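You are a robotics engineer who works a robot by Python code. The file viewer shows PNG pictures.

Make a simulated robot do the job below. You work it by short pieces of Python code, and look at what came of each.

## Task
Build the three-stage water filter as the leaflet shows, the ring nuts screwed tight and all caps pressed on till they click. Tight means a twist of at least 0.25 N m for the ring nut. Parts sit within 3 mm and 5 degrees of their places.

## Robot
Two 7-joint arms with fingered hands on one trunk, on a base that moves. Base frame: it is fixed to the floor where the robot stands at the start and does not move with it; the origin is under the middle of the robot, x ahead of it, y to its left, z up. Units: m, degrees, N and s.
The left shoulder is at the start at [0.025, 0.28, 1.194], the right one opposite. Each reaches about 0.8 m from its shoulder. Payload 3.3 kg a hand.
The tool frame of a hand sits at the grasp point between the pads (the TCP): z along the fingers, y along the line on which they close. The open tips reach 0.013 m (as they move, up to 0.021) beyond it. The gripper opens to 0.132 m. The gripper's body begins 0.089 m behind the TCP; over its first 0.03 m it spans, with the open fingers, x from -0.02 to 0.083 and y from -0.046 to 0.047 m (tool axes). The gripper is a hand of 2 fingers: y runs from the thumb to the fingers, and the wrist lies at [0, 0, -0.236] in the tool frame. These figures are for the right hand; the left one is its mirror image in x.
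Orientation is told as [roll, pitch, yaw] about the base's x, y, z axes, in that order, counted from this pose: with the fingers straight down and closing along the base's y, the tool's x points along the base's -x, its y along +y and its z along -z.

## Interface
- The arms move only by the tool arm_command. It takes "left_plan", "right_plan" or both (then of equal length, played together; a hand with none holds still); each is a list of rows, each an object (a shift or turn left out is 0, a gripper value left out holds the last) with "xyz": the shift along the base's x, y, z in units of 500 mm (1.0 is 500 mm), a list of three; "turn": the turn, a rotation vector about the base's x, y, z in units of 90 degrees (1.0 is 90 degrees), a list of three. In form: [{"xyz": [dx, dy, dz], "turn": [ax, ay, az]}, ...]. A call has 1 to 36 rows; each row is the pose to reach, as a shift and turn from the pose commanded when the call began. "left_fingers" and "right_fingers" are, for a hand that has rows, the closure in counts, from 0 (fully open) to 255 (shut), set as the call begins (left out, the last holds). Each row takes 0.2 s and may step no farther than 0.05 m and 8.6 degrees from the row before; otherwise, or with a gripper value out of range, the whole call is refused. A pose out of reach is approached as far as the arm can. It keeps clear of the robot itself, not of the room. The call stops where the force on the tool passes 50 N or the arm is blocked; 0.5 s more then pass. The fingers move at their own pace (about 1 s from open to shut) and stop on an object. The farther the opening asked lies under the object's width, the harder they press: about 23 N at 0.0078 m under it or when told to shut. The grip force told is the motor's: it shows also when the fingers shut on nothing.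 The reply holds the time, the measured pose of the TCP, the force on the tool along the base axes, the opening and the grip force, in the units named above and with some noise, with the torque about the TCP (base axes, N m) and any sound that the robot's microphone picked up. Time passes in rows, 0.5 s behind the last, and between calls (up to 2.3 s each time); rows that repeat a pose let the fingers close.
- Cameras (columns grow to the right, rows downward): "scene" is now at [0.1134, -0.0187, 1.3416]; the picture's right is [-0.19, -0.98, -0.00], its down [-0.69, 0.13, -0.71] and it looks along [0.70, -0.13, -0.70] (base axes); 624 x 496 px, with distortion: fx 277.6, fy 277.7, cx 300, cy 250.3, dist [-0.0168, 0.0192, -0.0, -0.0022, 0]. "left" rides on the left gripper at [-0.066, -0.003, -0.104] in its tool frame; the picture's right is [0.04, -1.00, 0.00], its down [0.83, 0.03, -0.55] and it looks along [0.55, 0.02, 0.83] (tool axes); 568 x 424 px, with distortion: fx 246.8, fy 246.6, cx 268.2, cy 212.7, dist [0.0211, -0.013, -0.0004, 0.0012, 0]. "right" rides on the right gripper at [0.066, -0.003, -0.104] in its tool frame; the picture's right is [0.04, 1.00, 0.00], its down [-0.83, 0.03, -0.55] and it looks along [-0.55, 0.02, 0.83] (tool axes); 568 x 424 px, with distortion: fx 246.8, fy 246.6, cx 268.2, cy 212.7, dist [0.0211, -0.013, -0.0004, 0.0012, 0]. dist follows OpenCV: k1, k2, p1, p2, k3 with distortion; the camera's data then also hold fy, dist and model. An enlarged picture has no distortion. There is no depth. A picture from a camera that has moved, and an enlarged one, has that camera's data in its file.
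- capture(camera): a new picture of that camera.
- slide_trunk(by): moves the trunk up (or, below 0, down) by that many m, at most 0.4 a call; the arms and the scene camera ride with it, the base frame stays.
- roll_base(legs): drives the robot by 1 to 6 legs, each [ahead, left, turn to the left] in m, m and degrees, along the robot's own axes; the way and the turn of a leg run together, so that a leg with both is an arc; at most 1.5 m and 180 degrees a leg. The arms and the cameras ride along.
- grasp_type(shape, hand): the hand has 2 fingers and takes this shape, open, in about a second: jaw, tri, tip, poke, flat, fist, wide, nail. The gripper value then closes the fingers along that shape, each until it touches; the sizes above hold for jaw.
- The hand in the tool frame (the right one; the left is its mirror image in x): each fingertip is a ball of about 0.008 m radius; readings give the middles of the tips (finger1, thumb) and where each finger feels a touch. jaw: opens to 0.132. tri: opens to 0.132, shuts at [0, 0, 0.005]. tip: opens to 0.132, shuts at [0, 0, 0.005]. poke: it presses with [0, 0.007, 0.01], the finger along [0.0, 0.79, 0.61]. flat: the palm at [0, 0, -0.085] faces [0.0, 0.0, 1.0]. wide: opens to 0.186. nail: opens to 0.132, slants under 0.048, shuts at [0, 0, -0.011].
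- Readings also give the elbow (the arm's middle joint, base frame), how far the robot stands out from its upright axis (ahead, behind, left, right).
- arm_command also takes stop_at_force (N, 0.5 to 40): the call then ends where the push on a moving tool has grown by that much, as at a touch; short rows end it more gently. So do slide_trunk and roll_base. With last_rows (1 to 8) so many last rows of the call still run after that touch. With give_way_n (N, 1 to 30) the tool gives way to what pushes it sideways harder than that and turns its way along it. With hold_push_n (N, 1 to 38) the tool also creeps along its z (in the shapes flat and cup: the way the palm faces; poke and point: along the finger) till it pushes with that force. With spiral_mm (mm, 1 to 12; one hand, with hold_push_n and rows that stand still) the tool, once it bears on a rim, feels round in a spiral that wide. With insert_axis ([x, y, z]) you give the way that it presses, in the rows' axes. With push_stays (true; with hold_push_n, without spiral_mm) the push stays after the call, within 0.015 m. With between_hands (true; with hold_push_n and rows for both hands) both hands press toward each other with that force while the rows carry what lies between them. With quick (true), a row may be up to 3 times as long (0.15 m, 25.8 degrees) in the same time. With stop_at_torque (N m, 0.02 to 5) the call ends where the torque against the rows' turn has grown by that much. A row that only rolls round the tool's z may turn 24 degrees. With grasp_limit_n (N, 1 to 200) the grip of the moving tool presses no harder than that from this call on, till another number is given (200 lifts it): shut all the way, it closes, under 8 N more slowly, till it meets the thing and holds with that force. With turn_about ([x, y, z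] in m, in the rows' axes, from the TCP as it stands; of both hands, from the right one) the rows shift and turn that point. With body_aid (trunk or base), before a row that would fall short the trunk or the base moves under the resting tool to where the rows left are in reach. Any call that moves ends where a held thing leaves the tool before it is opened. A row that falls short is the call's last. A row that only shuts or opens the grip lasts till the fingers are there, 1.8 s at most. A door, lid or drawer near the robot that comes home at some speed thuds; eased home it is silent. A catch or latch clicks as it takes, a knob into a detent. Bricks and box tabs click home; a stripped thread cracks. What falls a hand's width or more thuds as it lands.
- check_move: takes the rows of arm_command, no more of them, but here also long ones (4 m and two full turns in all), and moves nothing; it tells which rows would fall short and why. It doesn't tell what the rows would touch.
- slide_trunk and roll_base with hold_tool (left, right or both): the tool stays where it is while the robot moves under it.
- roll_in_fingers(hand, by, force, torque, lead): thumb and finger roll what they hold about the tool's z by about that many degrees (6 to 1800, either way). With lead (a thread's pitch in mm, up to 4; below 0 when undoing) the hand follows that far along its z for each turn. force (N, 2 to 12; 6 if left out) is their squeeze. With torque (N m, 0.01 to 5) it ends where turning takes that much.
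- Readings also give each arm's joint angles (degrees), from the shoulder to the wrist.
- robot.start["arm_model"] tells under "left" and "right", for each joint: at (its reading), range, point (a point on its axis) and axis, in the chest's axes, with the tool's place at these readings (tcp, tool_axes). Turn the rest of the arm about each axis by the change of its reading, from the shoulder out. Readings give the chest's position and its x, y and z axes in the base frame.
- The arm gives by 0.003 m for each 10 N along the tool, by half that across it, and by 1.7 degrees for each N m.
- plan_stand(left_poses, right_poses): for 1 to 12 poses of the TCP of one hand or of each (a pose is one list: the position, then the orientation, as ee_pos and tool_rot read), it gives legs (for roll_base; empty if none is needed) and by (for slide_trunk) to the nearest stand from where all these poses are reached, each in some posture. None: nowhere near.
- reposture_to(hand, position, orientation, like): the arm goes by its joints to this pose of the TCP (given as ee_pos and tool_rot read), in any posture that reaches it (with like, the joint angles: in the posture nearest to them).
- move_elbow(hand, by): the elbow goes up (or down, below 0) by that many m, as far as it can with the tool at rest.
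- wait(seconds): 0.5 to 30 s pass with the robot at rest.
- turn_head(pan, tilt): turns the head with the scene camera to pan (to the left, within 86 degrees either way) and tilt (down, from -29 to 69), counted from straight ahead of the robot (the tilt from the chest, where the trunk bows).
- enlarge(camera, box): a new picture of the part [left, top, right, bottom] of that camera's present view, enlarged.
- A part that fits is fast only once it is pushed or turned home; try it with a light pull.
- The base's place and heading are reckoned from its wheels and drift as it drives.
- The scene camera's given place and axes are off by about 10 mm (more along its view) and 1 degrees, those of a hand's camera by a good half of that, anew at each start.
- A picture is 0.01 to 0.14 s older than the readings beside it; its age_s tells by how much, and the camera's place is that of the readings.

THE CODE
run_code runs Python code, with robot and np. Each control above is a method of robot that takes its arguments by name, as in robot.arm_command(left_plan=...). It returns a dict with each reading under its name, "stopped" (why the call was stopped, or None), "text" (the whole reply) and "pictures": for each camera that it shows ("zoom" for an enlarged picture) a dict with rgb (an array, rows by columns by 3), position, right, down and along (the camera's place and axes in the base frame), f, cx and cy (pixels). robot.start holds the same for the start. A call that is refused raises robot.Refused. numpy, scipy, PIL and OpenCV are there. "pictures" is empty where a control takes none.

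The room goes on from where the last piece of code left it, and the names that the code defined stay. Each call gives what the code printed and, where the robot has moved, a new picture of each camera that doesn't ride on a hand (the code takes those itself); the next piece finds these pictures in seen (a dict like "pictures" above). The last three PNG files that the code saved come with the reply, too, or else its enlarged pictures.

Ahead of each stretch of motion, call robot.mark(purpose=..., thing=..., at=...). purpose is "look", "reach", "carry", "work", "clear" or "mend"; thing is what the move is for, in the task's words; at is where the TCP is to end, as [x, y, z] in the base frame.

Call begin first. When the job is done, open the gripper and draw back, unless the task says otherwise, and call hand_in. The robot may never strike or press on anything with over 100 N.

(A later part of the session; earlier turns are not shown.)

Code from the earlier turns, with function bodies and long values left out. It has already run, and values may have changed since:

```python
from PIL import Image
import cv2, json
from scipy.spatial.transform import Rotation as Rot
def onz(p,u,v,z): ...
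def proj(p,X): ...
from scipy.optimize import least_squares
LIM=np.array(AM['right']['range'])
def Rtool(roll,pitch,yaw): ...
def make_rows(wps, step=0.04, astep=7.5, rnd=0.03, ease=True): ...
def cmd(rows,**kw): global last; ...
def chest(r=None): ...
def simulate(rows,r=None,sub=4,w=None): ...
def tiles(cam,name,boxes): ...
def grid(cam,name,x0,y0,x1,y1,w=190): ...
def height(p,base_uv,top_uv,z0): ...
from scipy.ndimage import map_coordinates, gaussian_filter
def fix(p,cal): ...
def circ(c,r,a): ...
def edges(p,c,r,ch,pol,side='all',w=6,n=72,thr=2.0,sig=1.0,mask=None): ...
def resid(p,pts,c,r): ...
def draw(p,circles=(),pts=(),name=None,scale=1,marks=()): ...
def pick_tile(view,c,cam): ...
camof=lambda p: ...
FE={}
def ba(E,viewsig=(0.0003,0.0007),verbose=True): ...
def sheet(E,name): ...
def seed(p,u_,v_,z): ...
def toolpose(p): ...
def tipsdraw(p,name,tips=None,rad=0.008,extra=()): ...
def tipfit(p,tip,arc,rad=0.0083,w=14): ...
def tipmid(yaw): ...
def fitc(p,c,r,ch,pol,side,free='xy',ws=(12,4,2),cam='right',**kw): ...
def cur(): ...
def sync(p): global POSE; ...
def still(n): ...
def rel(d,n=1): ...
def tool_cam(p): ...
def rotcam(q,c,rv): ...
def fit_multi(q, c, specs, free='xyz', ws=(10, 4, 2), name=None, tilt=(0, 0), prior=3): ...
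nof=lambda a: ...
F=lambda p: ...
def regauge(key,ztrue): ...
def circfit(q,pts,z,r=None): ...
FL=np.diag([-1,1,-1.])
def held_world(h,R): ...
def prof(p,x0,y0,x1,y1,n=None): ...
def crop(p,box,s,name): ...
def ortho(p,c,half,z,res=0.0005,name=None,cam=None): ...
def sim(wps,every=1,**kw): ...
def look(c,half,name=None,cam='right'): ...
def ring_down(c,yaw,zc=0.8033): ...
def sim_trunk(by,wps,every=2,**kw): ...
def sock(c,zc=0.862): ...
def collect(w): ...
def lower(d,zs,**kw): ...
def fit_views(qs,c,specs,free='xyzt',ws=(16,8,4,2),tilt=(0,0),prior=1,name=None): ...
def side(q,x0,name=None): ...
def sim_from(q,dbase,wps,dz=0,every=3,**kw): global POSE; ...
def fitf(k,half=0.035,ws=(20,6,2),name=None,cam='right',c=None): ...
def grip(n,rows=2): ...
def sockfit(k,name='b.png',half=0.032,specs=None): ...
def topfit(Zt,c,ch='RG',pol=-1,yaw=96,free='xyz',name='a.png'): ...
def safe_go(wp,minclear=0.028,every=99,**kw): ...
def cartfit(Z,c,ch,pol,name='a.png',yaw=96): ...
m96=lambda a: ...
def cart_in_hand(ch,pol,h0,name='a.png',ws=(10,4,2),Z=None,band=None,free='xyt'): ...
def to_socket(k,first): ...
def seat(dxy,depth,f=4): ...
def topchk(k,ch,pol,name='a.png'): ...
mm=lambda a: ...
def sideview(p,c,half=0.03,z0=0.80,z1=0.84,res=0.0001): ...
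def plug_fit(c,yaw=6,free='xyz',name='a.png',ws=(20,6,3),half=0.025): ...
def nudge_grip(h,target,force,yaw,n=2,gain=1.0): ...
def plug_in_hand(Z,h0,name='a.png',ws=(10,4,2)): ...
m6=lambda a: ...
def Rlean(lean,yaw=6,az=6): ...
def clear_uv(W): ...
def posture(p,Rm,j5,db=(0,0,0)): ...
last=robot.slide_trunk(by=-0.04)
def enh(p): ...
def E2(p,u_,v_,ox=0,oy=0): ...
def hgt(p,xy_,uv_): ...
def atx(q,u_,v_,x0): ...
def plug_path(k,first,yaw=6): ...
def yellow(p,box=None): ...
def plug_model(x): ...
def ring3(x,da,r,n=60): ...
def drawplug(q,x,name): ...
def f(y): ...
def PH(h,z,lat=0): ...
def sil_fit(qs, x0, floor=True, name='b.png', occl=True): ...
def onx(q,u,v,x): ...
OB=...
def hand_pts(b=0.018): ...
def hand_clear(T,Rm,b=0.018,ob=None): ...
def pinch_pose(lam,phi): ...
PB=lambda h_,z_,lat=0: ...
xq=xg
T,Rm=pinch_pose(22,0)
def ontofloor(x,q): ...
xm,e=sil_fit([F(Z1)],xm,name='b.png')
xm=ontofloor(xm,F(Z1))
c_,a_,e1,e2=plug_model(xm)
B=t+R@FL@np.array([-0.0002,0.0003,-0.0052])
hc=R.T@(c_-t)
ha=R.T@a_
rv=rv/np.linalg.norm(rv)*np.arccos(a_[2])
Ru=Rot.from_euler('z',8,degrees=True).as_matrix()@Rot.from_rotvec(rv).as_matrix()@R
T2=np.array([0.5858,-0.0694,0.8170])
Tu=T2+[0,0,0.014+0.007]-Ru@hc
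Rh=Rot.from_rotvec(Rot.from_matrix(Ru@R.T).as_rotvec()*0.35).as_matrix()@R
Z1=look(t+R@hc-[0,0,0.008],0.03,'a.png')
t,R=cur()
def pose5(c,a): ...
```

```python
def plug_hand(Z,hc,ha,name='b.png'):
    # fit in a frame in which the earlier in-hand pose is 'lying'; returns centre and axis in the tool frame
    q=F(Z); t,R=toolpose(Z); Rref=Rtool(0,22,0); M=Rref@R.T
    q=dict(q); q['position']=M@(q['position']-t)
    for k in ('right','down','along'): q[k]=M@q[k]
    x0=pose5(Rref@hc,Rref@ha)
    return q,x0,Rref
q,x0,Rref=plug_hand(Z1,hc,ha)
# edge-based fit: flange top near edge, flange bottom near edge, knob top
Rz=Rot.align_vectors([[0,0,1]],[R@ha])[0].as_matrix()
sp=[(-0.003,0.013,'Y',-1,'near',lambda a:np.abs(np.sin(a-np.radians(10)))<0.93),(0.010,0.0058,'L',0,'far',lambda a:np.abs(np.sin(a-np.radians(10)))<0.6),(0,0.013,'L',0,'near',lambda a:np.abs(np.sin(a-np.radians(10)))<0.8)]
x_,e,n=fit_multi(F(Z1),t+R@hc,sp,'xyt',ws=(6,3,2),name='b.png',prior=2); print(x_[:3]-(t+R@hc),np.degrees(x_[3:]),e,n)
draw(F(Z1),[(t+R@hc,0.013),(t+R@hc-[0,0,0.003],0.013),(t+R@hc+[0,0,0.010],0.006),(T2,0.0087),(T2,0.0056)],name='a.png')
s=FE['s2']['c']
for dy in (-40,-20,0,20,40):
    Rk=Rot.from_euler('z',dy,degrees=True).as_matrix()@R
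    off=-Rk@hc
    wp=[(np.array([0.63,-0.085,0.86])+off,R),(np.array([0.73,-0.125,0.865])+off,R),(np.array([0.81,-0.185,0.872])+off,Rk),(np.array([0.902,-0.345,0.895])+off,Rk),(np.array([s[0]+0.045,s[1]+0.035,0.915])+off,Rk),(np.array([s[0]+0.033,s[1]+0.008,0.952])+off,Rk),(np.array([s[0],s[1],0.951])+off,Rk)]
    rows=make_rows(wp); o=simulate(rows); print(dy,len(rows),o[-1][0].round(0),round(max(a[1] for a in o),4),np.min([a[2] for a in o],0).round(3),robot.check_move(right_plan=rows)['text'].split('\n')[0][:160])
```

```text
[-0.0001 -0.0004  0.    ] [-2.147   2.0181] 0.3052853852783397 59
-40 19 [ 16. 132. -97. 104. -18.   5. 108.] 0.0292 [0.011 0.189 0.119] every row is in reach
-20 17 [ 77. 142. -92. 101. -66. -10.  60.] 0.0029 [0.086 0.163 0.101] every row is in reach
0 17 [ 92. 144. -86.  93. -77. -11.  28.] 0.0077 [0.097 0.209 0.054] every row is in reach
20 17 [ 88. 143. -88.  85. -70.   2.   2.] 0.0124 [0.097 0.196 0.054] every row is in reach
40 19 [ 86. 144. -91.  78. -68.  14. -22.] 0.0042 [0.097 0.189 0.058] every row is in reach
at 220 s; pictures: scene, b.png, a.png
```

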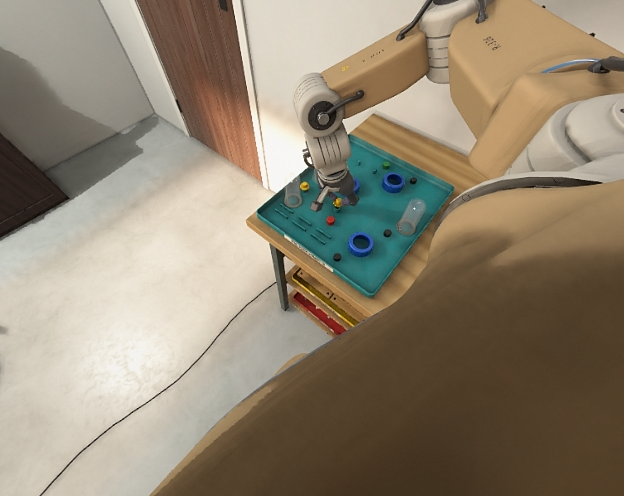

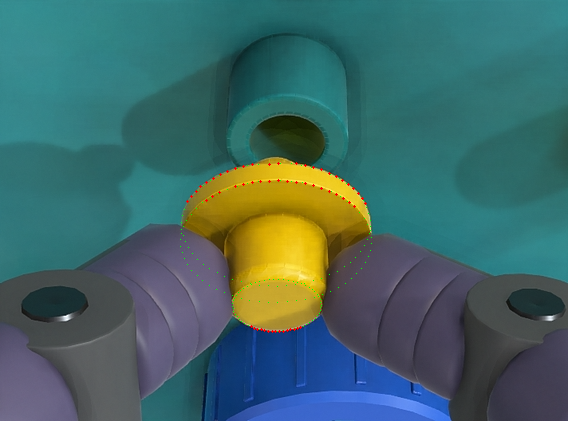

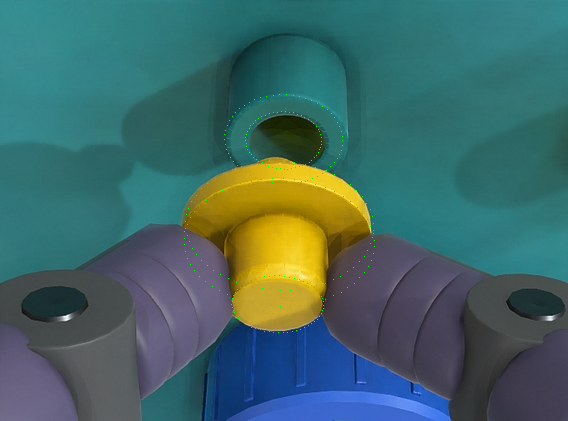

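```python
print(LIM)
for dy in (-30,-20,-10,0,20):
    Rk=Rot.from_euler('z',dy,degrees=True).as_matrix()@R; off=-Rk@hc
    for j5 in (-77,-60,-45):
        print(dy,j5,posture(np.array([s[0],s[1],0.951])+off,Rk,j5),posture(np.array([s[0],s[1],0.9315])+off,Rk,j5)[:3])
Rk=Rot.from_euler('z',-15,degrees=True).as_matrix()@R; off=-Rk@hc
wp=[(np.array([0.63,-0.085,0.858])+off,R),(np.array([0.73,-0.125,0.865])+off,R),(np.array([0.82,-0.185,0.872])+off,R),(np.array([0.912,-0.345,0.895])+off,Rk),(np.array([s[0]+0.05,s[1]+0.035,0.915])+off,Rk),(np.array([s[0]+0.035,s[1]+0.008,0.950])+off,Rk),(np.array([s[0],s[1],0.949])+off,Rk)]
o=sim(wp)
```

```text
[[ -66.  170.]
 [ -20.  144.]
 [-147.  147.]
 [   2.  144.]
 [ -77.   77.]
 [-115.  115.]
 [-172.  172.]]
-30 -77 (array([ 83., 138., -90.,  99., -77., -16.,  71.]), True, array([0.096, 0.188, 0.113]), array([ 0.171, -0.679,  1.27 ])) (array([ 89., 137., -93.,  97., -77., -19.,  69.]), True, array([0.115, 0.206, 0.098]))
-30 -60 (array([ 65., 137., -94., 101., -60.,  -8.,  77.]), True, array([0.072, 0.146, 0.113]), array([ 0.174, -0.661,  1.326])) (array([ 70., 136., -97., 100., -60., -11.,  76.]), True, array([0.087, 0.159, 0.107]))
-30 -45 (array([ 50., 136., -97., 103., -45.,  -2.,  84.]), True, array([0.05 , 0.132, 0.113]), array([ 0.18 , -0.632,  1.366])) (array([  54.,  134., -100.,  102.,  -45.,   -5.,   83.]), True, array([0.06 , 0.142, 0.107]))
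-20 -77 (array([ 88., 141., -89.,  99., -77., -16.,  57.]), True, array([0.101, 0.198, 0.104]), array([ 0.157, -0.692,  1.254])) (array([ 93., 141., -92.,  98., -77., -20.,  55.]), True, array([0.12 , 0.217, 0.084]))
-20 -60 (array([ 71., 141., -94., 102., -60.,  -8.,  63.]), True, array([0.083, 0.149, 0.109]), array([ 0.16 , -0.68 ,  1.312])) (array([ 76., 140., -98., 101., -60., -11.,  62.]), True, array([0.1  , 0.164, 0.102]))
-20 -45 (array([ 57., 139., -98., 104., -45.,  -3.,  70.]), True, array([0.062, 0.126, 0.109]), array([ 0.167, -0.655,  1.355])) (array([  61.,  138., -102.,  103.,  -45.,   -6.,   68.]), True, array([0.074, 0.137, 0.102]))
-10 -77 (array([ 92., 144., -88.,  98., -77., -16.,  42.]), True, array([0.102, 0.209, 0.093]), array([ 0.146, -0.701,  1.24 ])) (array([ 97., 144., -90.,  97., -77., -19.,  40.]), True, array([0.122, 0.229, 0.073]))
-10 -60 (array([ 76., 144., -94., 101., -60.,  -7.,  49.]), True, array([0.092, 0.156, 0.107]), array([ 0.147, -0.694,  1.298])) (array([ 80., 143., -97., 100., -60., -10.,  47.]), True, array([0.109, 0.173, 0.1  ]))
-10 -45 (array([  62.,  142., -100.,  103.,  -45.,   -2.,   55.]), True, array([0.074, 0.125, 0.107]), array([ 0.154, -0.673,  1.343])) (array([  66.,  141., -103.,  102.,  -45.,   -5.,   54.]), True, array([0.087, 0.138, 0.1  ]))
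0 -77 (array([ 95., 146., -86.,  96., -77., -13.,  28.]), True, array([0.103, 0.218, 0.085]), array([ 0.137, -0.707,  1.229])) (array([100., 146., -89.,  95., -77., -17.,  25.]), True, array([0.124, 0.238, 0.065]))
0 -60 (array([ 80., 146., -94., 100., -60.,  -5.,  35.]), True, array([0.097, 0.164, 0.107]), array([ 0.137, -0.703,  1.286])) (array([ 84., 146., -97.,  98., -60.,  -8.,  33.]), True, array([0.115, 0.181, 0.1  ]))
0 -45 (array([  66.,  145., -100.,  102.,  -45.,    1.,   41.]), True, array([0.082, 0.128, 0.107]), array([ 0.143, -0.686,  1.331])) (array([  70.,  144., -103.,  101.,  -45.,   -2.,   39.]), True, array([0.097, 0.142, 0.1  ]))
20 -77 (array([ 97., 147., -85.,  89., -77.,  -6.,   0.]), True, array([0.105, 0.219, 0.078]), array([ 0.131, -0.71 ,  1.22 ])) (array([102., 148., -86.,  88., -77.,  -9.,  -2.]), True, array([0.125, 0.236, 0.059]))
20 -60 (array([ 83., 148., -94.,  93., -60.,   4.,   8.]), True, array([0.101, 0.174, 0.113]), array([ 0.129, -0.711,  1.273])) (array([ 87., 148., -96.,  92., -60.,   1.,   6.]), True, array([0.119, 0.191, 0.096]))
20 -45 (array([  71.,  147., -101.,   96.,  -45.,   10.,   15.]), True, array([0.09 , 0.138, 0.113]), array([ 0.134, -0.699,  1.315])) (array([  75.,  146., -103.,   95.,  -45.,    7.,   13.]), True, array([0.105, 0.152, 0.107]))
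0 [  97.   55. -124.  110.  -77.  -23.  136.] 0.0 [0.124 0.338 0.194] [ 0.216 -0.302  1.247]
1 [ 100.   63. -125.  111.  -77.  -23.  129.] 0.0 [0.111 0.338 0.181] [ 0.236 -0.337  1.252]
2 [ 102.   71. -125.  110.  -76.  -24.  120.] 0.0 [0.108 0.338 0.165] [ 0.251 -0.374  1.251]
3 [ 104.   78. -126.  108.  -74.  -25.  110.] 0.0 [0.11  0.338 0.148] [ 0.26  -0.409  1.247]
4 [ 106.   86. -125.  105.  -73.  -26.   99.] 0.0 [0.115 0.336 0.129] [ 0.265 -0.445  1.24 ]
5 [ 108.   93. -124.  102.  -73.  -26.   89.] 0.0 [0.123 0.33  0.11 ] [ 0.265 -0.479  1.232]
6 [ 109.   99. -121.   98.  -72.  -26.   79.] 0.0 [0.132 0.321 0.093] [ 0.262 -0.507  1.224]
7 [ 110.  105. -118.   96.  -74.  -26.   72.] 0.0 [0.141 0.309 0.079] [ 0.256 -0.534  1.216]
8 [ 109.  110. -114.   94.  -75.  -27.   68.] 0.0 [0.149 0.299 0.068] [ 0.248 -0.559  1.21 ]
9 [ 108.  114. -110.   91.  -76.  -27.   64.] 0.0 [0.153 0.291 0.062] [ 0.24  -0.578  1.206]
10 [ 107.  118. -106.   87.  -76.  -26.   59.] 0.0 [0.152 0.283 0.06 ] [ 0.233 -0.594  1.205]
11 [ 106.  121. -103.   83.  -76.  -25.   54.] 0.0 [0.15  0.275 0.06 ] [ 0.225 -0.609  1.206]
12 [104. 125. -99.  82. -76. -24.  48.] 0.0 [0.146 0.264 0.06 ] [ 0.213 -0.629  1.208]
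13 [101. 130. -95.  81. -76. -22.  43.] 0.0 [0.138 0.252 0.062] [ 0.198 -0.649  1.212]
14 [ 96. 134. -90.  84. -77. -19.  41.] 0.0 [0.116 0.232 0.077] [ 0.183 -0.668  1.226]
15 [ 91. 141. -88.  94. -77. -16.  46.] 0.0 [0.1   0.206 0.097] [ 0.159 -0.691  1.246]
16 [ 90. 143. -88.  98. -77. -16.  49.] 0.0 [0.1   0.203 0.099] [ 0.149 -0.699  1.247]
17 min clear [0.1   0.203 0.06 ] every row is in reach
at 220 s; pictures: scene
```

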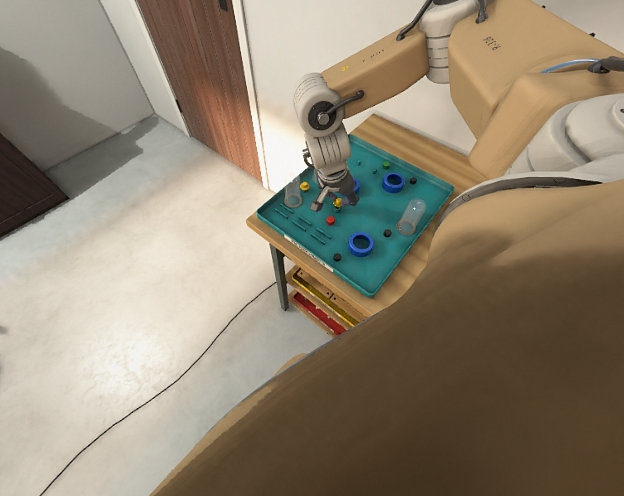

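```python
for k in ('s1','s2','s3'): OB[k]=(FE[k]['c'][0],FE[k]['c'][1],0.0145,0.9415 if k=='s3' else 0.9285); OB[k+'b']=(FE[k]['c'][0],FE[k]['c'][1],0.026,0.861)
def path_clear(wp,b,extra=None,**kw):
    rows=make_rows(wp,**kw); t,R=cur(); X=np.array([np.zeros(6)]+[np.r_[np.array(r['xyz'])*0.5,np.array(r['turn'])*np.pi/2] for r in rows]); res={}
    for i in range(len(X)-1):
        for u in np.linspace(0,1,5)[1:]:
            y=X[i]+(X[i+1]-X[i])*u; Rm=Rot.from_rotvec(y[3:]).as_matrix()@R; T_=t+y[:3]
            for k,v in hand_clear(T_,Rm,b).items(): res[k]=min(res.get(k,(9,0)),(v,i))
            if extra is not None:
                W=T_+np.array(extra)[:,:3]@Rm.T; rr=np.array(extra)[:,3]
                for k,(x_,y_,r_,top) in OB.items():
                    dr=np.hypot(W[:,0]-x_,W[:,1]-y_)-r_-rr; dz=W[:,2]-top
                    v=round(float((np.hypot(np.maximum(dr,0),np.maximum(dz,0))+np.minimum(np.maximum(dr,dz),0)).min()),4)
                    if v<0.015: res['part-'+k]=min(res.get('part-'+k,(9,0)),(v,i))
    return res
t,R=cur()
Rk=Rot.from_euler('z',-25,degrees=True).as_matrix()@Rot.from_rotvec(-np.r_[x_[3:],0]*0.7).as_matrix()@R; off=-Rk@hc
wp=[(np.array([0.625,-0.085,0.86])+off,R),(np.array([0.73,-0.125,0.868])+off,R),(np.array([0.825,-0.185,0.878])+off,R),(np.array([0.918,-0.345,0.905])+off,Rk),(np.array([s[0]+0.052,s[1]+0.04,0.925])+off,Rk),(np.array([s[0]+0.035,s[1]+0.008,0.952])+off,Rk),(np.array([s[0],s[1],0.950])+off,Rk)]
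ex=[np.r_[hc-ha*0.003,0.013],np.r_[hc-ha*0.014,0.005]]
pc=path_clear(wp,0.0145,ex); print(pc)
assert min(v[0] for v in pc.values())>0.004
robot.mark(purpose="carry",thing="second yellow plug into the black cartridge",at=(np.array([s[0],s[1],0.9315])+off).tolist())
safe_go(wp,minclear=0.04)
t,R=cur(); print(last['right_fingertips'],last.get('right_touch'))
Z1=look(t+R@hc-[0,0,0.012],0.03,'a.png'); t,R=cur(); print(t+R@hc,R@ha)
```

```text
{'part-T2': (0.0092, 0), 's1': (0.0144, 11), 'part-s2': (0.0071, 15)}
rows 17 min clear [0.1   0.196 0.072] err 0.0 end q [ 88. 142. -89. 101. -77. -18.  63.]
t 224.4 pos [ 0.8679 -0.4714  0.9617] rot [1.6, -23.7, -15.5] F [0.3, 0.2, -0.2] T [-0.01, 0.0, -0.01] gap 0.0115 gf 1.5
   q [79.8, 141.8, -91.5, 103.2, -69.1, -14.9, 66.6] elbow uv [ 0.151 -0.689  1.278] stopped None
   > right_touch: [[0.0004, 0.0069, 0.005], [0.0, -0.0065, 0.0053]]
   > right joints allow a turn about the tool's z of: [110.0, -260.0]
[[-0.0007, 0.0135, 0.0054], [-0.0003, -0.0137, 0.0058]] [[0.0004, 0.0069, 0.005], [0.0, -0.0065, 0.0053]]
[ 0.8709 -0.4709  0.9479] [-0.038  -0.0086  0.9992]
at 224 s; pictures: scene, a.png
```

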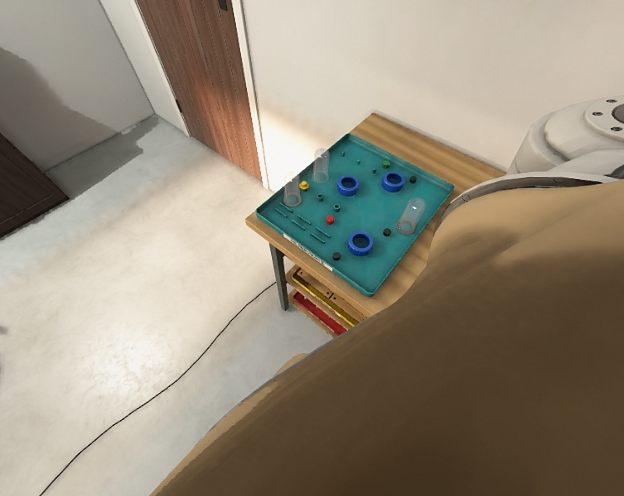

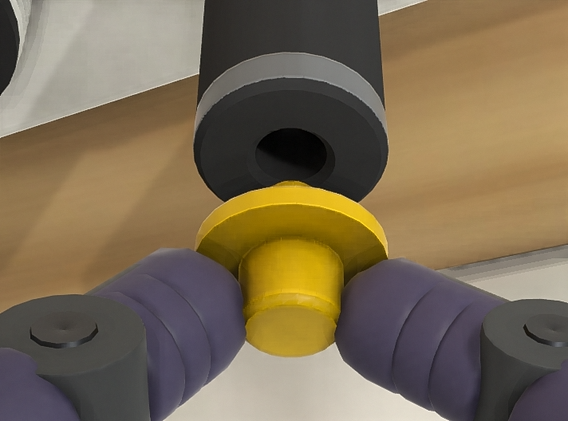

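```python
q=F(Z1); ya=np.radians(-15)
sp=[(-0.003,0.013,'Y',-1,'near',lambda a:np.abs(np.sin(a-ya))<0.93),(0.010,0.0058,'Y',-1,'far',lambda a:np.abs(np.sin(a-ya))<0.6),(0,0.013,'L',0,'near',lambda a:np.abs(np.sin(a-ya))<0.8)]
x_,e,n=fit_multi(q,t+R@hc,sp,'xyt',ws=(6,3,2),name='b.png',prior=2); print(x_[:3],np.degrees(x_[3:]),e,n)
tip=x_[:3]+Rot.from_rotvec([x_[3],x_[4],0]).apply([0,0,-0.0135]); print('tip',tip)
sc=[(-0.0052,0.014,'L',-1,'near',lambda a:np.abs(np.sin(a-ya))<0.9),(-0.0012,0.014,'L',1,'near',lambda a:np.abs(np.sin(a-ya))<0.9),(0,0.0052,'L',1,'all')]
xc,e,n=fit_multi(q,np.array([s[0],s[1],0.9285]),sc[:1],'xy',ws=(20,8,3),name='c.png'); print(xc[:3],e,n)
xc2,e,n=fit_multi(q,xc[:3],sc,'xy',ws=(4,2),name='c.png'); print(xc2[:3],e,n)
draw(q,[(tip,0.0035),(xc2[:3],0.0052),(np.r_[tip[:2],0.9285],0.0046)],name='a.png');
```

```text
[ 0.8706 -0.4711  0.9479] [0.4688 1.0756] 0.12022483846089974 61
tip [ 0.8703 -0.471   0.9344]
[ 0.8688 -0.4708  0.9285] 0.09514716172609416 25
[ 0.8686 -0.4707  0.9285] 0.6293333684637881 85
at 224 s; pictures: b.png, c.png, a.png
```

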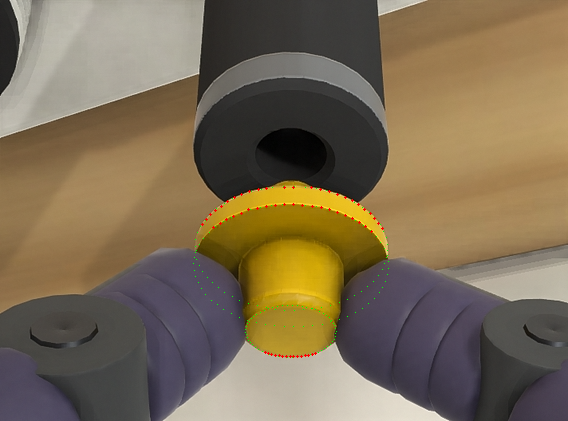

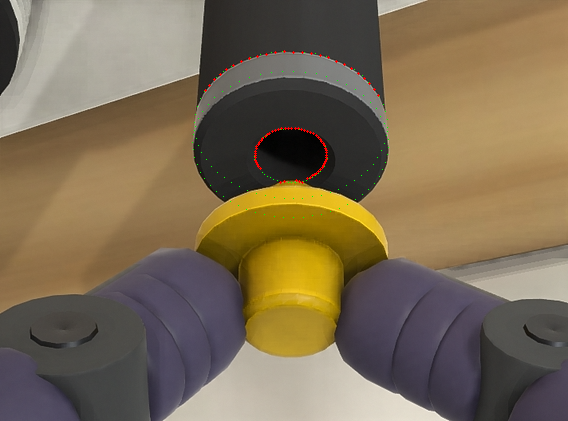

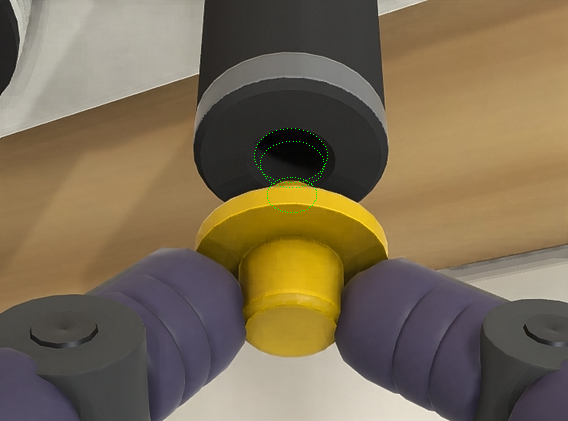

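```python
xc3,e,n=fit_multi(q,xc2[:3],[(-0.0052,0.014,'L',-1,'near',lambda a:np.abs(np.sin(a-ya))<0.985),(-0.001,0.014,'L',1,'far',lambda a:(np.abs(np.sin(a-ya))>0.8))],'xyz',ws=(4,2),name='c.png'); print(xc3[:3],e,n)
tgt=np.array([0.5*(xc3[0]+xc2[0]),0.5*(xc3[1]+xc2[1])]); d=tgt-tip[:2]; print(d)
assert np.linalg.norm(d)<0.003
lower(d,[0.002,0.005,0.008,0.0095])
t,R=cur(); Z1=look(t+R@hc-[0,0,0.008],0.03,'a.png'); t,R=cur(); q=F(Z1)
x_,e,n=fit_multi(q,t+R@hc,sp,'xyt',ws=(6,3,2),name='b.png',prior=2); print(x_[:3],np.degrees(x_[3:]),e,n)
xc,e,n=fit_multi(q,xc2[:3],sc[:1],'xy',ws=(10,5,3)); print(xc[:3],e,n)
```

```text
[ 0.8682 -0.4706  0.9293] 0.22895183156898566 45
[-0.0019  0.0003]
t 225.7 pos [ 0.8674 -0.4688  0.952 ] rot [1.6, -23.7, -15.5] F [-0.2, 0.0, -0.1] T [-0.01, -0.02, -0.03] gap 0.0115 gf 2.2
   q [80.8, 141.4, -93.3, 103.4, -68.1, -16.0, 66.8] elbow uv [ 0.155 -0.691  1.278] stopped None
   > right_touch: [[-0.0001, 0.0064, 0.0052], [-0.0007, -0.0066, 0.0047]]
   > right joints allow a turn about the tool's z of: [110.0, -260.0]
[ 0.869  -0.4689  0.94  ] [0.2938 0.8183] 0.15311873189908676 63
[ 0.8687 -0.4696  0.9285] 0.1660013277744567 25
at 226 s; pictures: scene, c.png, a.png, b.png
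```

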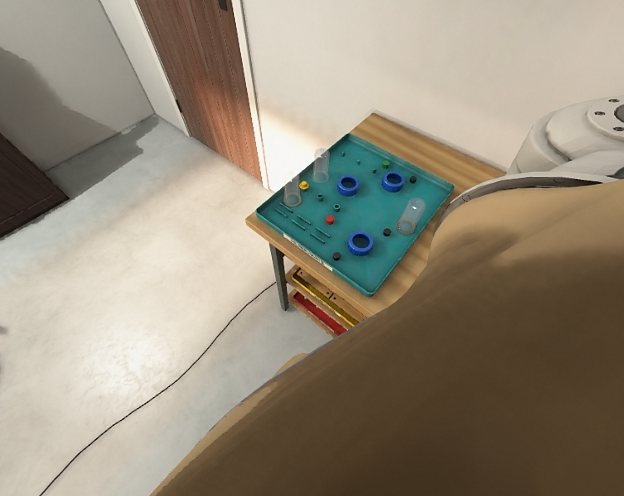

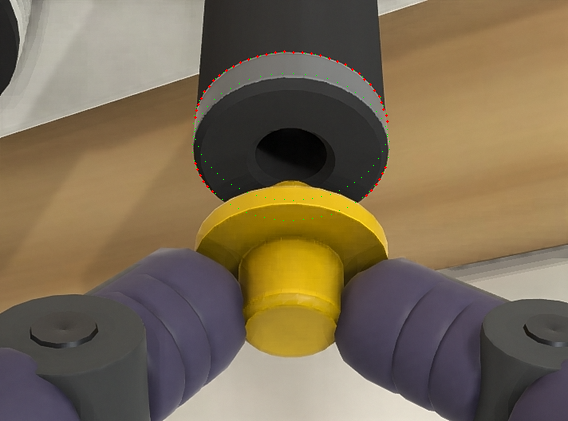

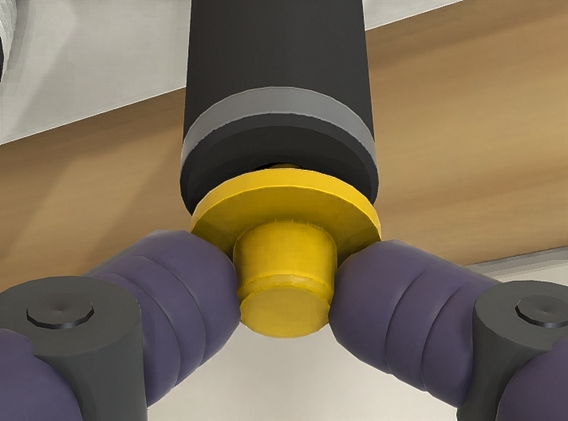

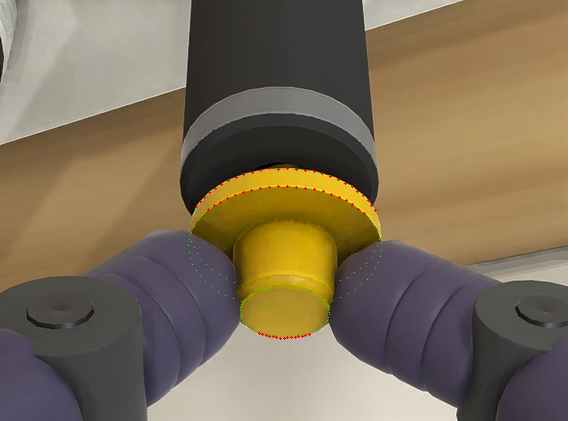

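```python
robot.mark(purpose="work",thing="second yellow plug: press home",at=(t-[0,0,0.0105]).tolist())
lower([-0.0003,-0.0006],[0.003,0.006,0.009,0.011,0.011])
t,R=cur(); Z1=look(t+R@hc-[0,0,0.004],0.03,'a.png'); t,R=cur(); q=F(Z1)
x_,e,n=fit_multi(q,t+R@hc,sp,'xyt',ws=(8,4,2),name='b.png',prior=2); print(x_[:3],np.degrees(x_[3:]),e,n)
xc,e,n=fit_multi(q,xc2[:3],sc[:1],'xy',ws=(10,5,3)); print(xc[:3],e,n)
```

```text
t 226.8 pos [ 0.8652 -0.4687  0.9446] rot [1.6, -23.8, -15.5] F [-0.3, 0.0, 3.7] T [0.04, -0.01, -0.02] gap 0.0119 gf 2.3
   q [81.7, 141.4, -95.3, 103.2, -66.8, -17.0, 66.3] elbow uv [ 0.153 -0.694  1.273] stopped None
   > right_touch: [[0.0018, 0.0087, 0.0082], [0.0015, -0.0102, 0.0072]]
   > right joints allow a turn about the tool's z of: [110.0, -260.0]
[ 0.8691 -0.4705  0.9317] [-0.1766 -1.3625] 0.34767367187975917 63
[ 0.8683 -0.4706  0.9285] 0.12387061263018329 25
at 227 s; pictures: scene, a.png, b.png
```

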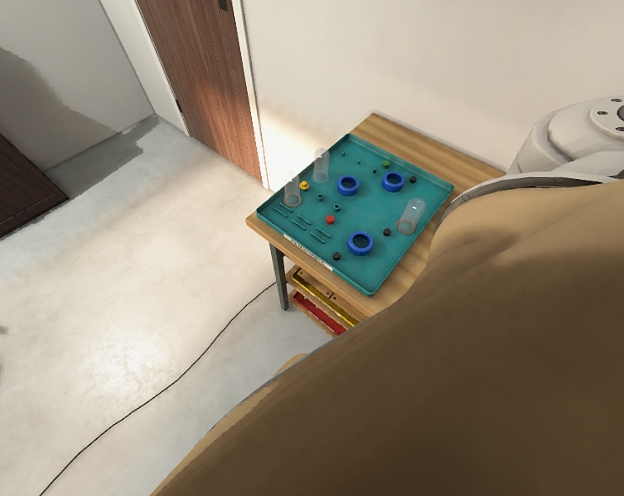

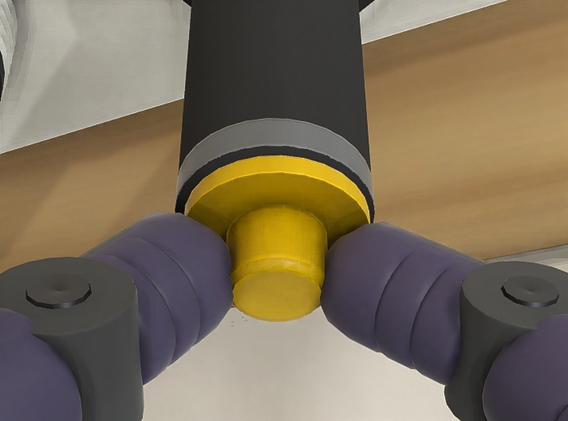

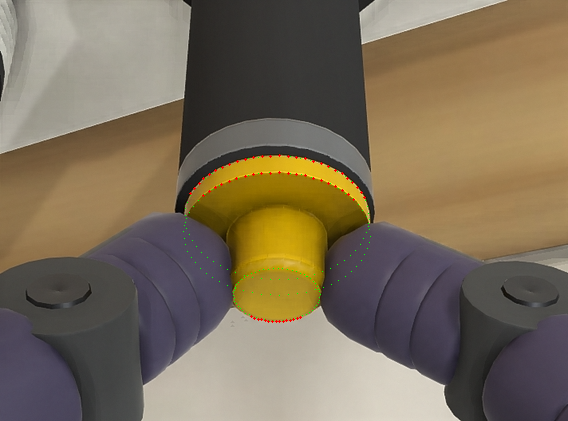

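```python
lower([0,0],[0.0025,0.0028])
OB['s2']=(s[0],s[1],0.0145,0.9315); OB['s3']=(OB['s3'][0],OB['s3'][1],0.0145,0.9315); OB['s2k']=(s[0],s[1],0.007,0.9415); OB['s3k']=(OB['s3'][0],OB['s3'][1],0.007,0.9415)
t,R=cur()
robot.mark(purpose="clear",thing="second yellow plug",at=(t+[0.008,0,0.012]).tolist())
cmd([{'xyz':(np.array(v)/0.5).tolist()} for v in [(0,0,0.005),(0.001,0,0.010),(0.008,-0.002,0.014)]],right_fingers=205)
Z1=look([s[0],s[1],0.93],0.03,'a.png'); t,R=cur(); q=F(Z1)
x_,e,n=fit_multi(q,np.array([0.8687,-0.4703,0.9315]),sp,'xyt',ws=(10,4,2),name='b.png',prior=2); print(x_[:3],np.degrees(x_[3:]),e,n)
xc,e,n=fit_multi(q,xc2[:3],sc[:1],'xy',ws=(10,5,3)); print(xc[:3],e,n)
y0=FE['y0']['c']; print(y0)
Rmid=Rot.from_rotvec(Rot.from_matrix(Rtool(0,0,6)@R.T).as_rotvec()*0.5).as_matrix()@R
wp=[([s[0]+0.045,s[1]+0.005,0.957],R),([s[0]+0.05,s[1]+0.05,0.925],Rmid),([0.905,-0.345,0.905],6),([0.81,-0.185,0.88],6),([0.70,-0.10,0.865],6),([0.59,-0.03,0.86],6),([0.5765,0.03,0.853],6),([0.5755,0.043,0.850],6)]
OB2=dict(OB); OB['y0']=(0.576,0.043,0.007,0.83)
print(path_clear(wp,0.0205)); o=sim(wp,every=3)
```

```text
t 227.3 pos [ 0.8672 -0.4709  0.942 ] rot [1.5, -24.1, -15.6] F [0.7, -2.2, 7.9] T [0.01, -0.02, 0.01] gap 0.0121 gf 1.9
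   q [81.9, 141.2, -95.5, 102.9, -66.6, -17.1, 66.2] elbow uv [ 0.155 -0.69   1.27 ] stopped None
   > right_touch: [[0.0019, 0.0105, 0.0098], [0.0015, -0.0103, 0.0079]]
   > right joints allow a turn about the tool's z of: [110.0, -260.0]
t 228.4 pos [ 0.8731 -0.4722  0.9533] rot [1.6, -23.6, -15.5] F [0.0, -0.3, 0.1] T [-0.02, 0.0, -0.01] gap 0.0262 gf 0.0
   q [80.4, 140.9, -93.4, 101.2, -67.4, -15.1, 65.3] elbow uv [ 0.156 -0.687  1.277] stopped None
   > right joints allow a turn about the tool's z of: [110.0, -270.0]
[ 0.8689 -0.4715  0.9315] [0.0619 1.6599] 0.2938279029839123 62
[ 0.868  -0.4716  0.9285] 0.09810543875260562 25
[0.5762 0.0416 0.8208]
{'s2': (0.0093, 0), 's2k': (0.0084, 0), 'y0': (0.0072, 19)}
0 [ 80. 137. -93.  94. -67. -13.  62.] 0.0 [0.1   0.183 0.118] [ 0.172 -0.678  1.275]
3 [ 74. 115. -95.  62. -69.   9.  42.] 0.0 [0.098 0.239 0.11 ] [ 0.239 -0.586  1.264]
6 [ 70.  99. -89.  53. -75.  15.  40.] 0.0 [0.111 0.305 0.108] [ 0.263 -0.509  1.245]
9 [ 73.  91. -87.  65. -77.   6.  60.] 0.0 [0.122 0.333 0.113] [ 0.266 -0.471  1.233]
12 [ 75.  82. -87.  79. -77.   0.  81.] 0.0 [0.134 0.34  0.125] [ 0.262 -0.427  1.222]
15 [ 82.  68. -94.  85. -77.  -2. 100.] 0.0 [0.143 0.34  0.155] [ 0.245 -0.361  1.216]
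18 [ 84.  46. -98.  62. -76.   2. 100.] 0.0 [0.173 0.34  0.195] [ 0.184 -0.267  1.208]
19 [ 84.  42. -99.  54. -75.   4.  97.] 0.0 [0.182 0.34  0.201] [ 0.169 -0.252  1.206]
20 min clear [0.096 0.183 0.108] every row is in reach
at 228 s; pictures: scene, a.png, b.png
```

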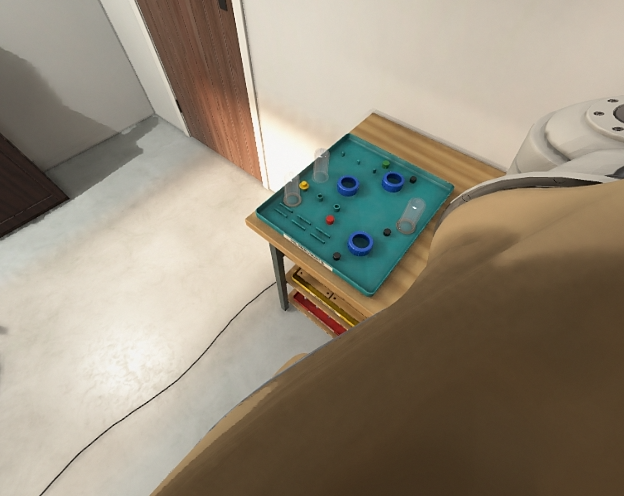

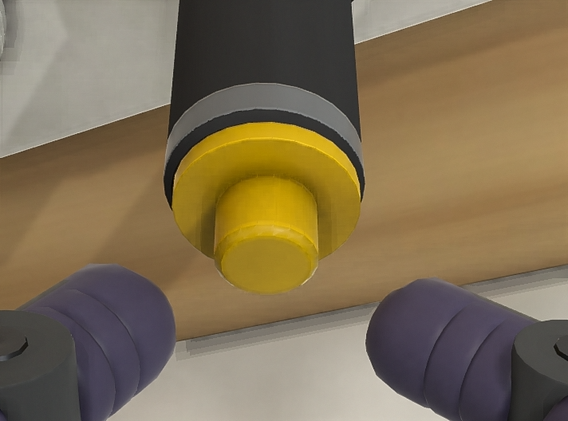

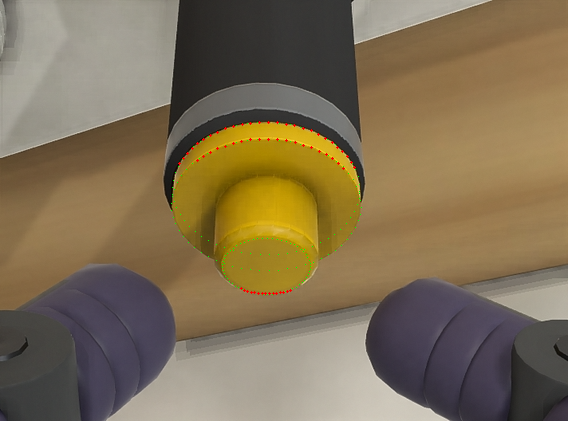

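```python
robot.mark(purpose="reach",thing="third yellow plug",at=[0.576,0.042,0.834])
wp[-2]=([0.5765,0.03,0.856],6); wp[-1]=([0.576,0.042,0.851],6)
safe_go(wp,minclear=0.04)
x,h=plug_fit(np.array([0.576,0.0425,0.820]))
print(cur()[0],last['right_fingertips'])
```

```text
rows 20 min clear [0.096 0.183 0.108] err 0.0 end q [ 84.  42. -99.  55. -75.   4.  97.]
t 233.5 pos [0.5778 0.042  0.852 ] rot [0.1, 0.4, 6.3] F [0.0, 0.3, 0.1] T [0.01, -0.01, 0.01] gap 0.0263 gf 0.1
   q [85.9, 43.2, -104.5, 56.9, -72.6, 6.8, 99.2] elbow uv [ 0.174 -0.254  1.216] stopped None
   > right joints allow a turn about the tool's z of: [80.0, -290.0]
plug [0.577  0.0429 0.8187] 0.23 49 in tool [-0.0005 -0.0003 -0.0311]
[0.5776 0.0431 0.8498] [[-0.0003, 0.0206, 0.0052], [-0.0008, -0.0206, 0.0047]]
at 234 s; pictures: scene, a.png
```

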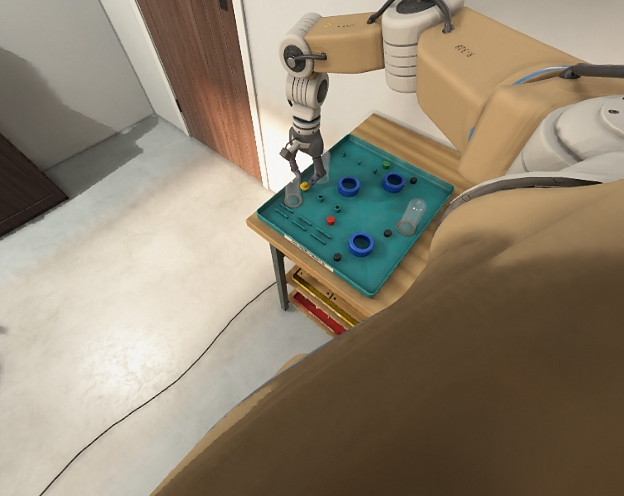

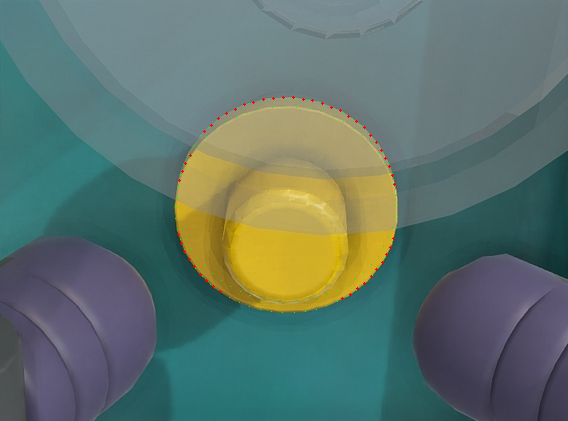

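```python
x,h=plug_fit(np.array([0.5765,0.0429,0.8196]),free='xy',ws=(6,3))
d=Rtool(0,0,6)@FL@(h-np.array([-0.0002,0.0002,-0.0135])); print(d)
lower(d[:2],[0.008,-d[2]-0.003,-d[2]])
Z1=look(x,0.022); t,R=cur(); q=F(Z1)
sp0=[(0,0.013,'Y',-1,'far',lambda a:np.abs(np.sin(a-np.radians(6)))>0.55),(-0.003,0.013,'Y',-1,'near')]
xf,e,n=fit_multi(q,x,sp0,'xyz',ws=(16,6,3)); print(xf[:3],e,n,t)
x1,e,n=fit_multi(q,np.r_[xf[:2],0.8196],sp0,'xy',ws=(8,4,2),name='b.png'); x=x1[:3]; h=FL@R.T@(x-t); print(x,h,last['right_fingertips'])
def balls(q,t,R,name=None):
    # centres of the two tip balls from their inner outlines
    out=[]; im=gaussian_filter(q['rgb'].astype(float)@np.array([1,-1.6,0.8]),1.0); P_=[]
    for sg,ft in zip((1,-1),last['right_fingertips']):
        B=t+R@np.array([0,ft[1],ft[2]]); u=proj(q,B)[0]; r=q['f']*0.008/np.linalg.norm(B-q['position'])
        for w in (14,5):
            th=np.radians(np.linspace(-65,65,27))+(np.pi if sg>0 else 0)+(0.2*sg)*0; pts=[]
            for a in th:
                ss=np.arange(-w,w+.01,.25); n_=np.array([np.cos(a),np.sin(a)]); pr=map_coordinates(im,[u[1]+(r+ss)*n_[1],u[0]+(r+ss)*n_[0]],order=1); g=-(pr[8:]-pr[:-8]); k=np.argmax(g)
                if g[k]>8: pts.append(u+(r+ss[4:-4][k])*n_)
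            pts=np.array(pts); u=least_squares(lambda c:np.linalg.norm(pts-c,axis=1)-r,u,loss='soft_l1',f_scale=0.7).x
        out.append((u,r)); P_.append(pts)
    if name:
        im2=np.ascontiguousarray(q['rgb'].copy())
        for (u,r),pts in zip(out,P_):
            cv2.circle(im2,tuple(int(round(v)) for v in u),int(round(r)),(0,255,0),1)
            for p_ in pts: cv2.circle(im2,tuple(int(round(v)) for v in p_),1,(255,0,0),-1)
        Image.fromarray(im2).save(name)
    return out
bb=balls(q,t,R,'a.png'); qt=tool_cam(Z1)
for (u,r),ft in zip(bb,last['right_fingertips']): print(u,r,onz(qt,u[0],u[1],-ft[2]))
```

```text
plug [0.5766 0.0428 0.8196] 0.48 48 in tool [-0.0008 -0.0003 -0.0302]
[-0.0006 -0.0005 -0.0167]
t 234.4 pos [0.5772 0.0414 0.8359] rot [0.0, 0.4, 6.4] F [-0.5, 0.1, 0.2] T [-0.04, 0.0, 0.04] gap 0.0263 gf 0.1
   q [83.5, 42.3, -104.6, 55.3, -70.5, 6.6, 98.8] elbow uv [ 0.167 -0.252  1.207] stopped None
   > right joints allow a turn about the tool's z of: [90.0, -290.0]
[0.5774 0.0434 0.821 ] 0.20435108752590475 50 [0.5766 0.0426 0.8353]
[0.5779 0.0435 0.8196] [ 0.0015  0.0008 -0.0157] [[-0.0003, 0.0206, 0.0052], [-0.0008, -0.0206, 0.0047]]
[493.3532 271.5892] 81.2237803128385 [ 0.0005  0.0209 -0.0052]
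[ 66.1536 258.1257] 81.5176439243433 [ 0.0005 -0.0205 -0.0047]
at 234 s; pictures: scene, b.png, a.png
```

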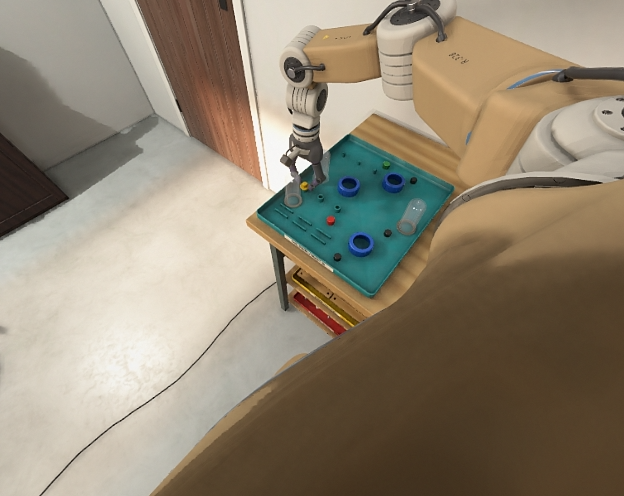

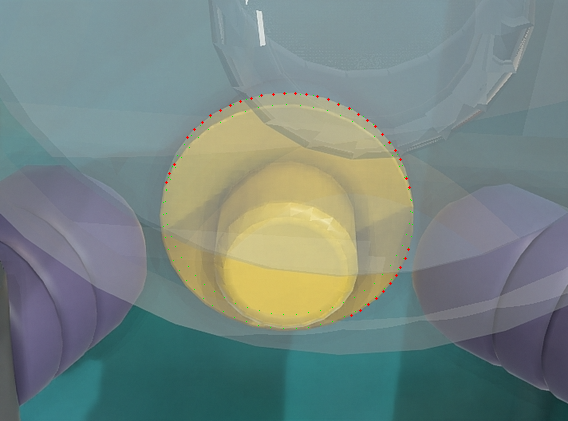

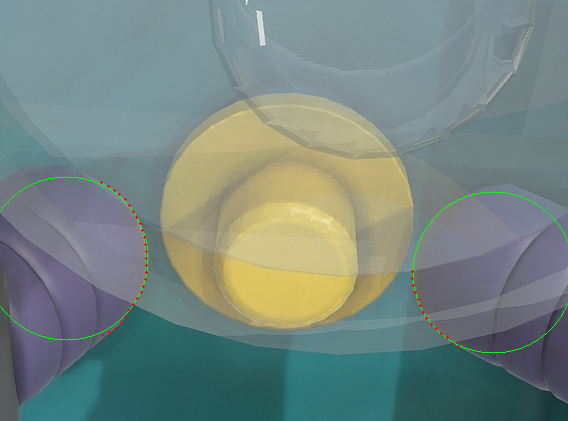

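```python
h=FL@R.T@(xf[:3]-t); print(h)
nudge_grip(h,[0.0004,0.0002,-0.0131],2,6)
print(last['right_fingertips'],last.get('right_touch'))
Z1=look(x,0.022,'a.png'); t,R=cur(); qt=tool_cam(Z1)
spk=[(-0.003,0.013,'Y',-1,'near',lambda a:np.abs(np.sin(a))<0.85),(0.009,0.007,'L',0,'far',lambda a:np.abs(np.sin(a))<0.5)]
xh,e,n=fit_multi(qt,np.array([0.0005,0.0002,-0.0135]),spk[:1],'xy',ws=(12,5,2),name='b.png'); print(xh,e,n)
bb=balls(F(Z1),t,R,'c.png')
for (u,r),ft in zip(bb,last['right_fingertips']): print(u,r,onz(qt,u[0],u[1],-ft[2]))
print(proj(qt,xh[:3]+[0,0,0.0078]))
```

```text
[ 0.0009  0.0007 -0.0143]
t 235.3 pos [0.5762 0.0417 0.8345] rot [0.0, 0.3, 6.2] F [0.1, -0.5, 2.0] T [0.03, -0.02, 0.0] gap 0.01 gf 2.4
   q [83.4, 42.0, -104.7, 54.6, -70.4, 6.8, 98.5] elbow uv [ 0.166 -0.251  1.207] stopped None
   > right_touch: [[-0.0014, 0.012, 0.0099], [0.0011, -0.0082, 0.0068]]
   > right joints allow a turn about the tool's z of: [90.0, -290.0]
[[0.0005, 0.0143, 0.0056], [0.0006, -0.013, 0.005]] [[-0.0014, 0.012, 0.0099], [0.0011, -0.0082, 0.0068]]
[ 0.0001  0.0009 -0.0135  0.      0.    ] 0.1584654783652358 23
[430.3846 243.3735] 81.2223729676458 [ 0.0003  0.0151 -0.0056]
[144.7421 241.0957] 81.65416694226708 [ 0.0009 -0.0128 -0.005 ]
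[[285.8694 236.1653]]
at 235 s; pictures: scene, a.png, b.png, c.png
```

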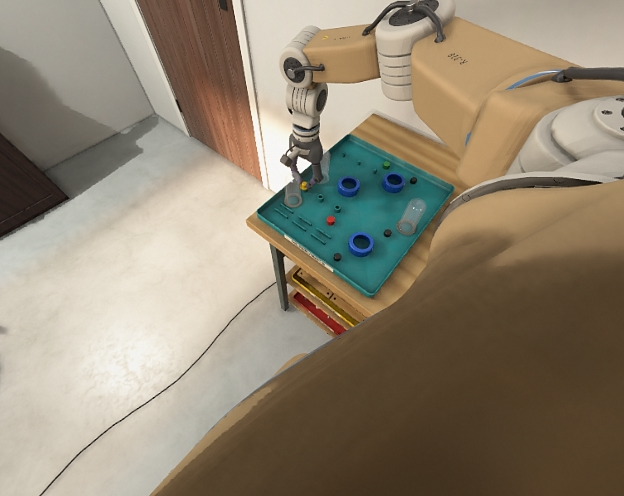

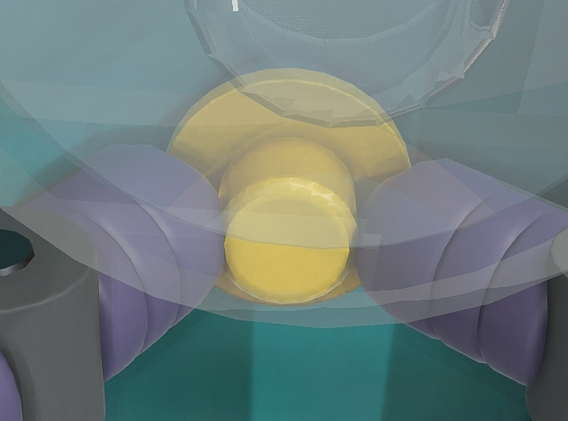

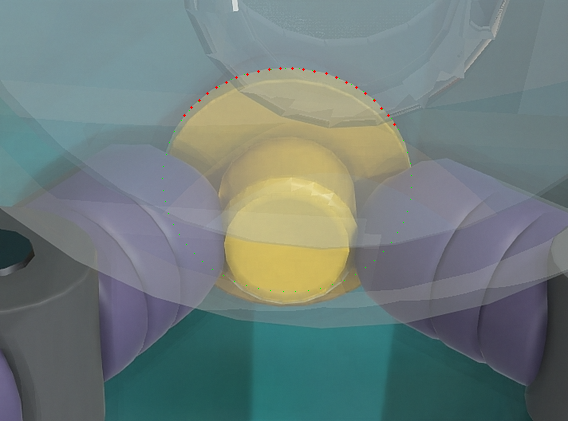

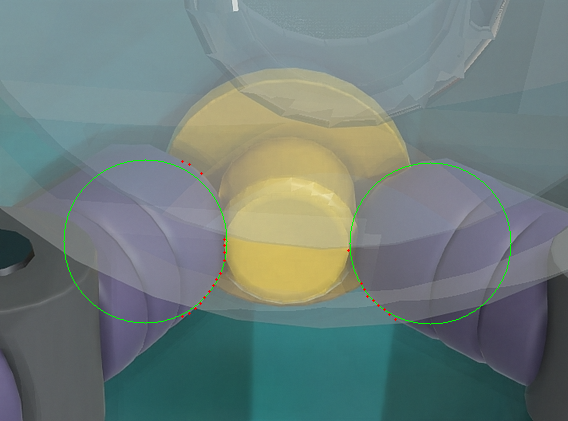

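```python
s=FE['s1']['c']; OB.pop('y0',None)
robot.mark(purpose="carry",thing="third yellow plug into the white cartridge",at=[s[0],s[1],0.944])
lower([0,0],[-0.005,-0.014,-0.026])
Z1=look(cur()[0]-[0,0,0.014],0.022,'a.png'); t,R=cur(); qt=tool_cam(Z1)
xh2,e,n=fit_multi(qt,xh[:3],spk[:1],'xy',ws=(12,5,2),name='b.png'); print(xh2,e,n,last['right_fingertips'],last.get('right_touch'))
h=xh2[:3]
wp=plug_path('s1',[([0.582,0.005,0.868],6),([0.61,-0.05,0.872],6),([0.72,-0.11,0.874],6)]); print(wp)
ex=[np.r_[FL@h+[0,0,0.003],0.013],np.r_[FL@h+[0,0,0.014],0.005]]
pc=path_clear(wp,0.0145,ex); print(pc)
if abs(h[0]-0.0004)<0.0011 and min(v[0] for v in pc.values())>0.004:
    safe_go(wp,minclear=0.04)
    Z1=look(cur()[0]+[0,0,-0.025],0.03,'c.png')
```

```text
t 236.3 pos [0.5755 0.0432 0.8602] rot [0.3, 0.4, 6.2] F [0.5, -0.2, 0.4] T [-0.02, 0.02, -0.02] gap 0.0084 gf 2.1
   q [86.6, 43.6, -103.4, 57.8, -74.1, 6.2, 99.5] elbow uv [ 0.173 -0.254  1.22 ] stopped None
   > right_touch: [[0.0002, 0.0107, 0.0089], [0.0001, -0.0066, 0.0077]]
   > right joints allow a turn about the tool's z of: [80.0, -290.0]
[-0.0001  0.0012 -0.0135  0.      0.    ] 0.33769727288604534 23 [[0.0005, 0.0143, 0.0056], [0.0009, -0.0122, 0.0047]] [[0.0002, 0.0107, 0.0089], [0.0001, -0.0066, 0.0077]]
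[([0.582, 0.005, 0.868], 6), ([0.61, -0.05, 0.872], 6), ([0.72, -0.11, 0.874], 6), ([0.81, -0.185, 0.882], 6), ([np.float64(0.9031236980500315), np.float64(-0.3476788783957877), 0.925], 6), ([np.float64(0.8911236980500314), np.float64(-0.37467887839578773), 0.966], 6), ([np.float64(0.8583263883367996), np.float64(-0.3839104629043761), 0.965], 6)]
{'part-s1': (0.0056, 15)}
rows 17 min clear [0.059 0.207 0.114] err 0.0 end q [ 61. 119. -82.  72. -77.  19.  40.]
t 240.2 pos [ 0.8569 -0.3849  0.9647] rot [-0.5, -0.2, 5.9] F [0.4, 0.1, -0.2] T [-0.02, 0.01, -0.03] gap 0.0083 gf 1.7
   q [60.8, 119.7, -81.5, 74.2, -76.1, 18.3, 42.4] elbow uv [ 0.226 -0.592  1.308] stopped None
   > right_touch: [[-0.0001, 0.0097, 0.0069], [0.0008, -0.0062, 0.0065]]
   > right joints allow a turn about the tool's z of: [130.0, -300.0]
at 240 s; pictures: scene, a.png, b.png, c.png
```

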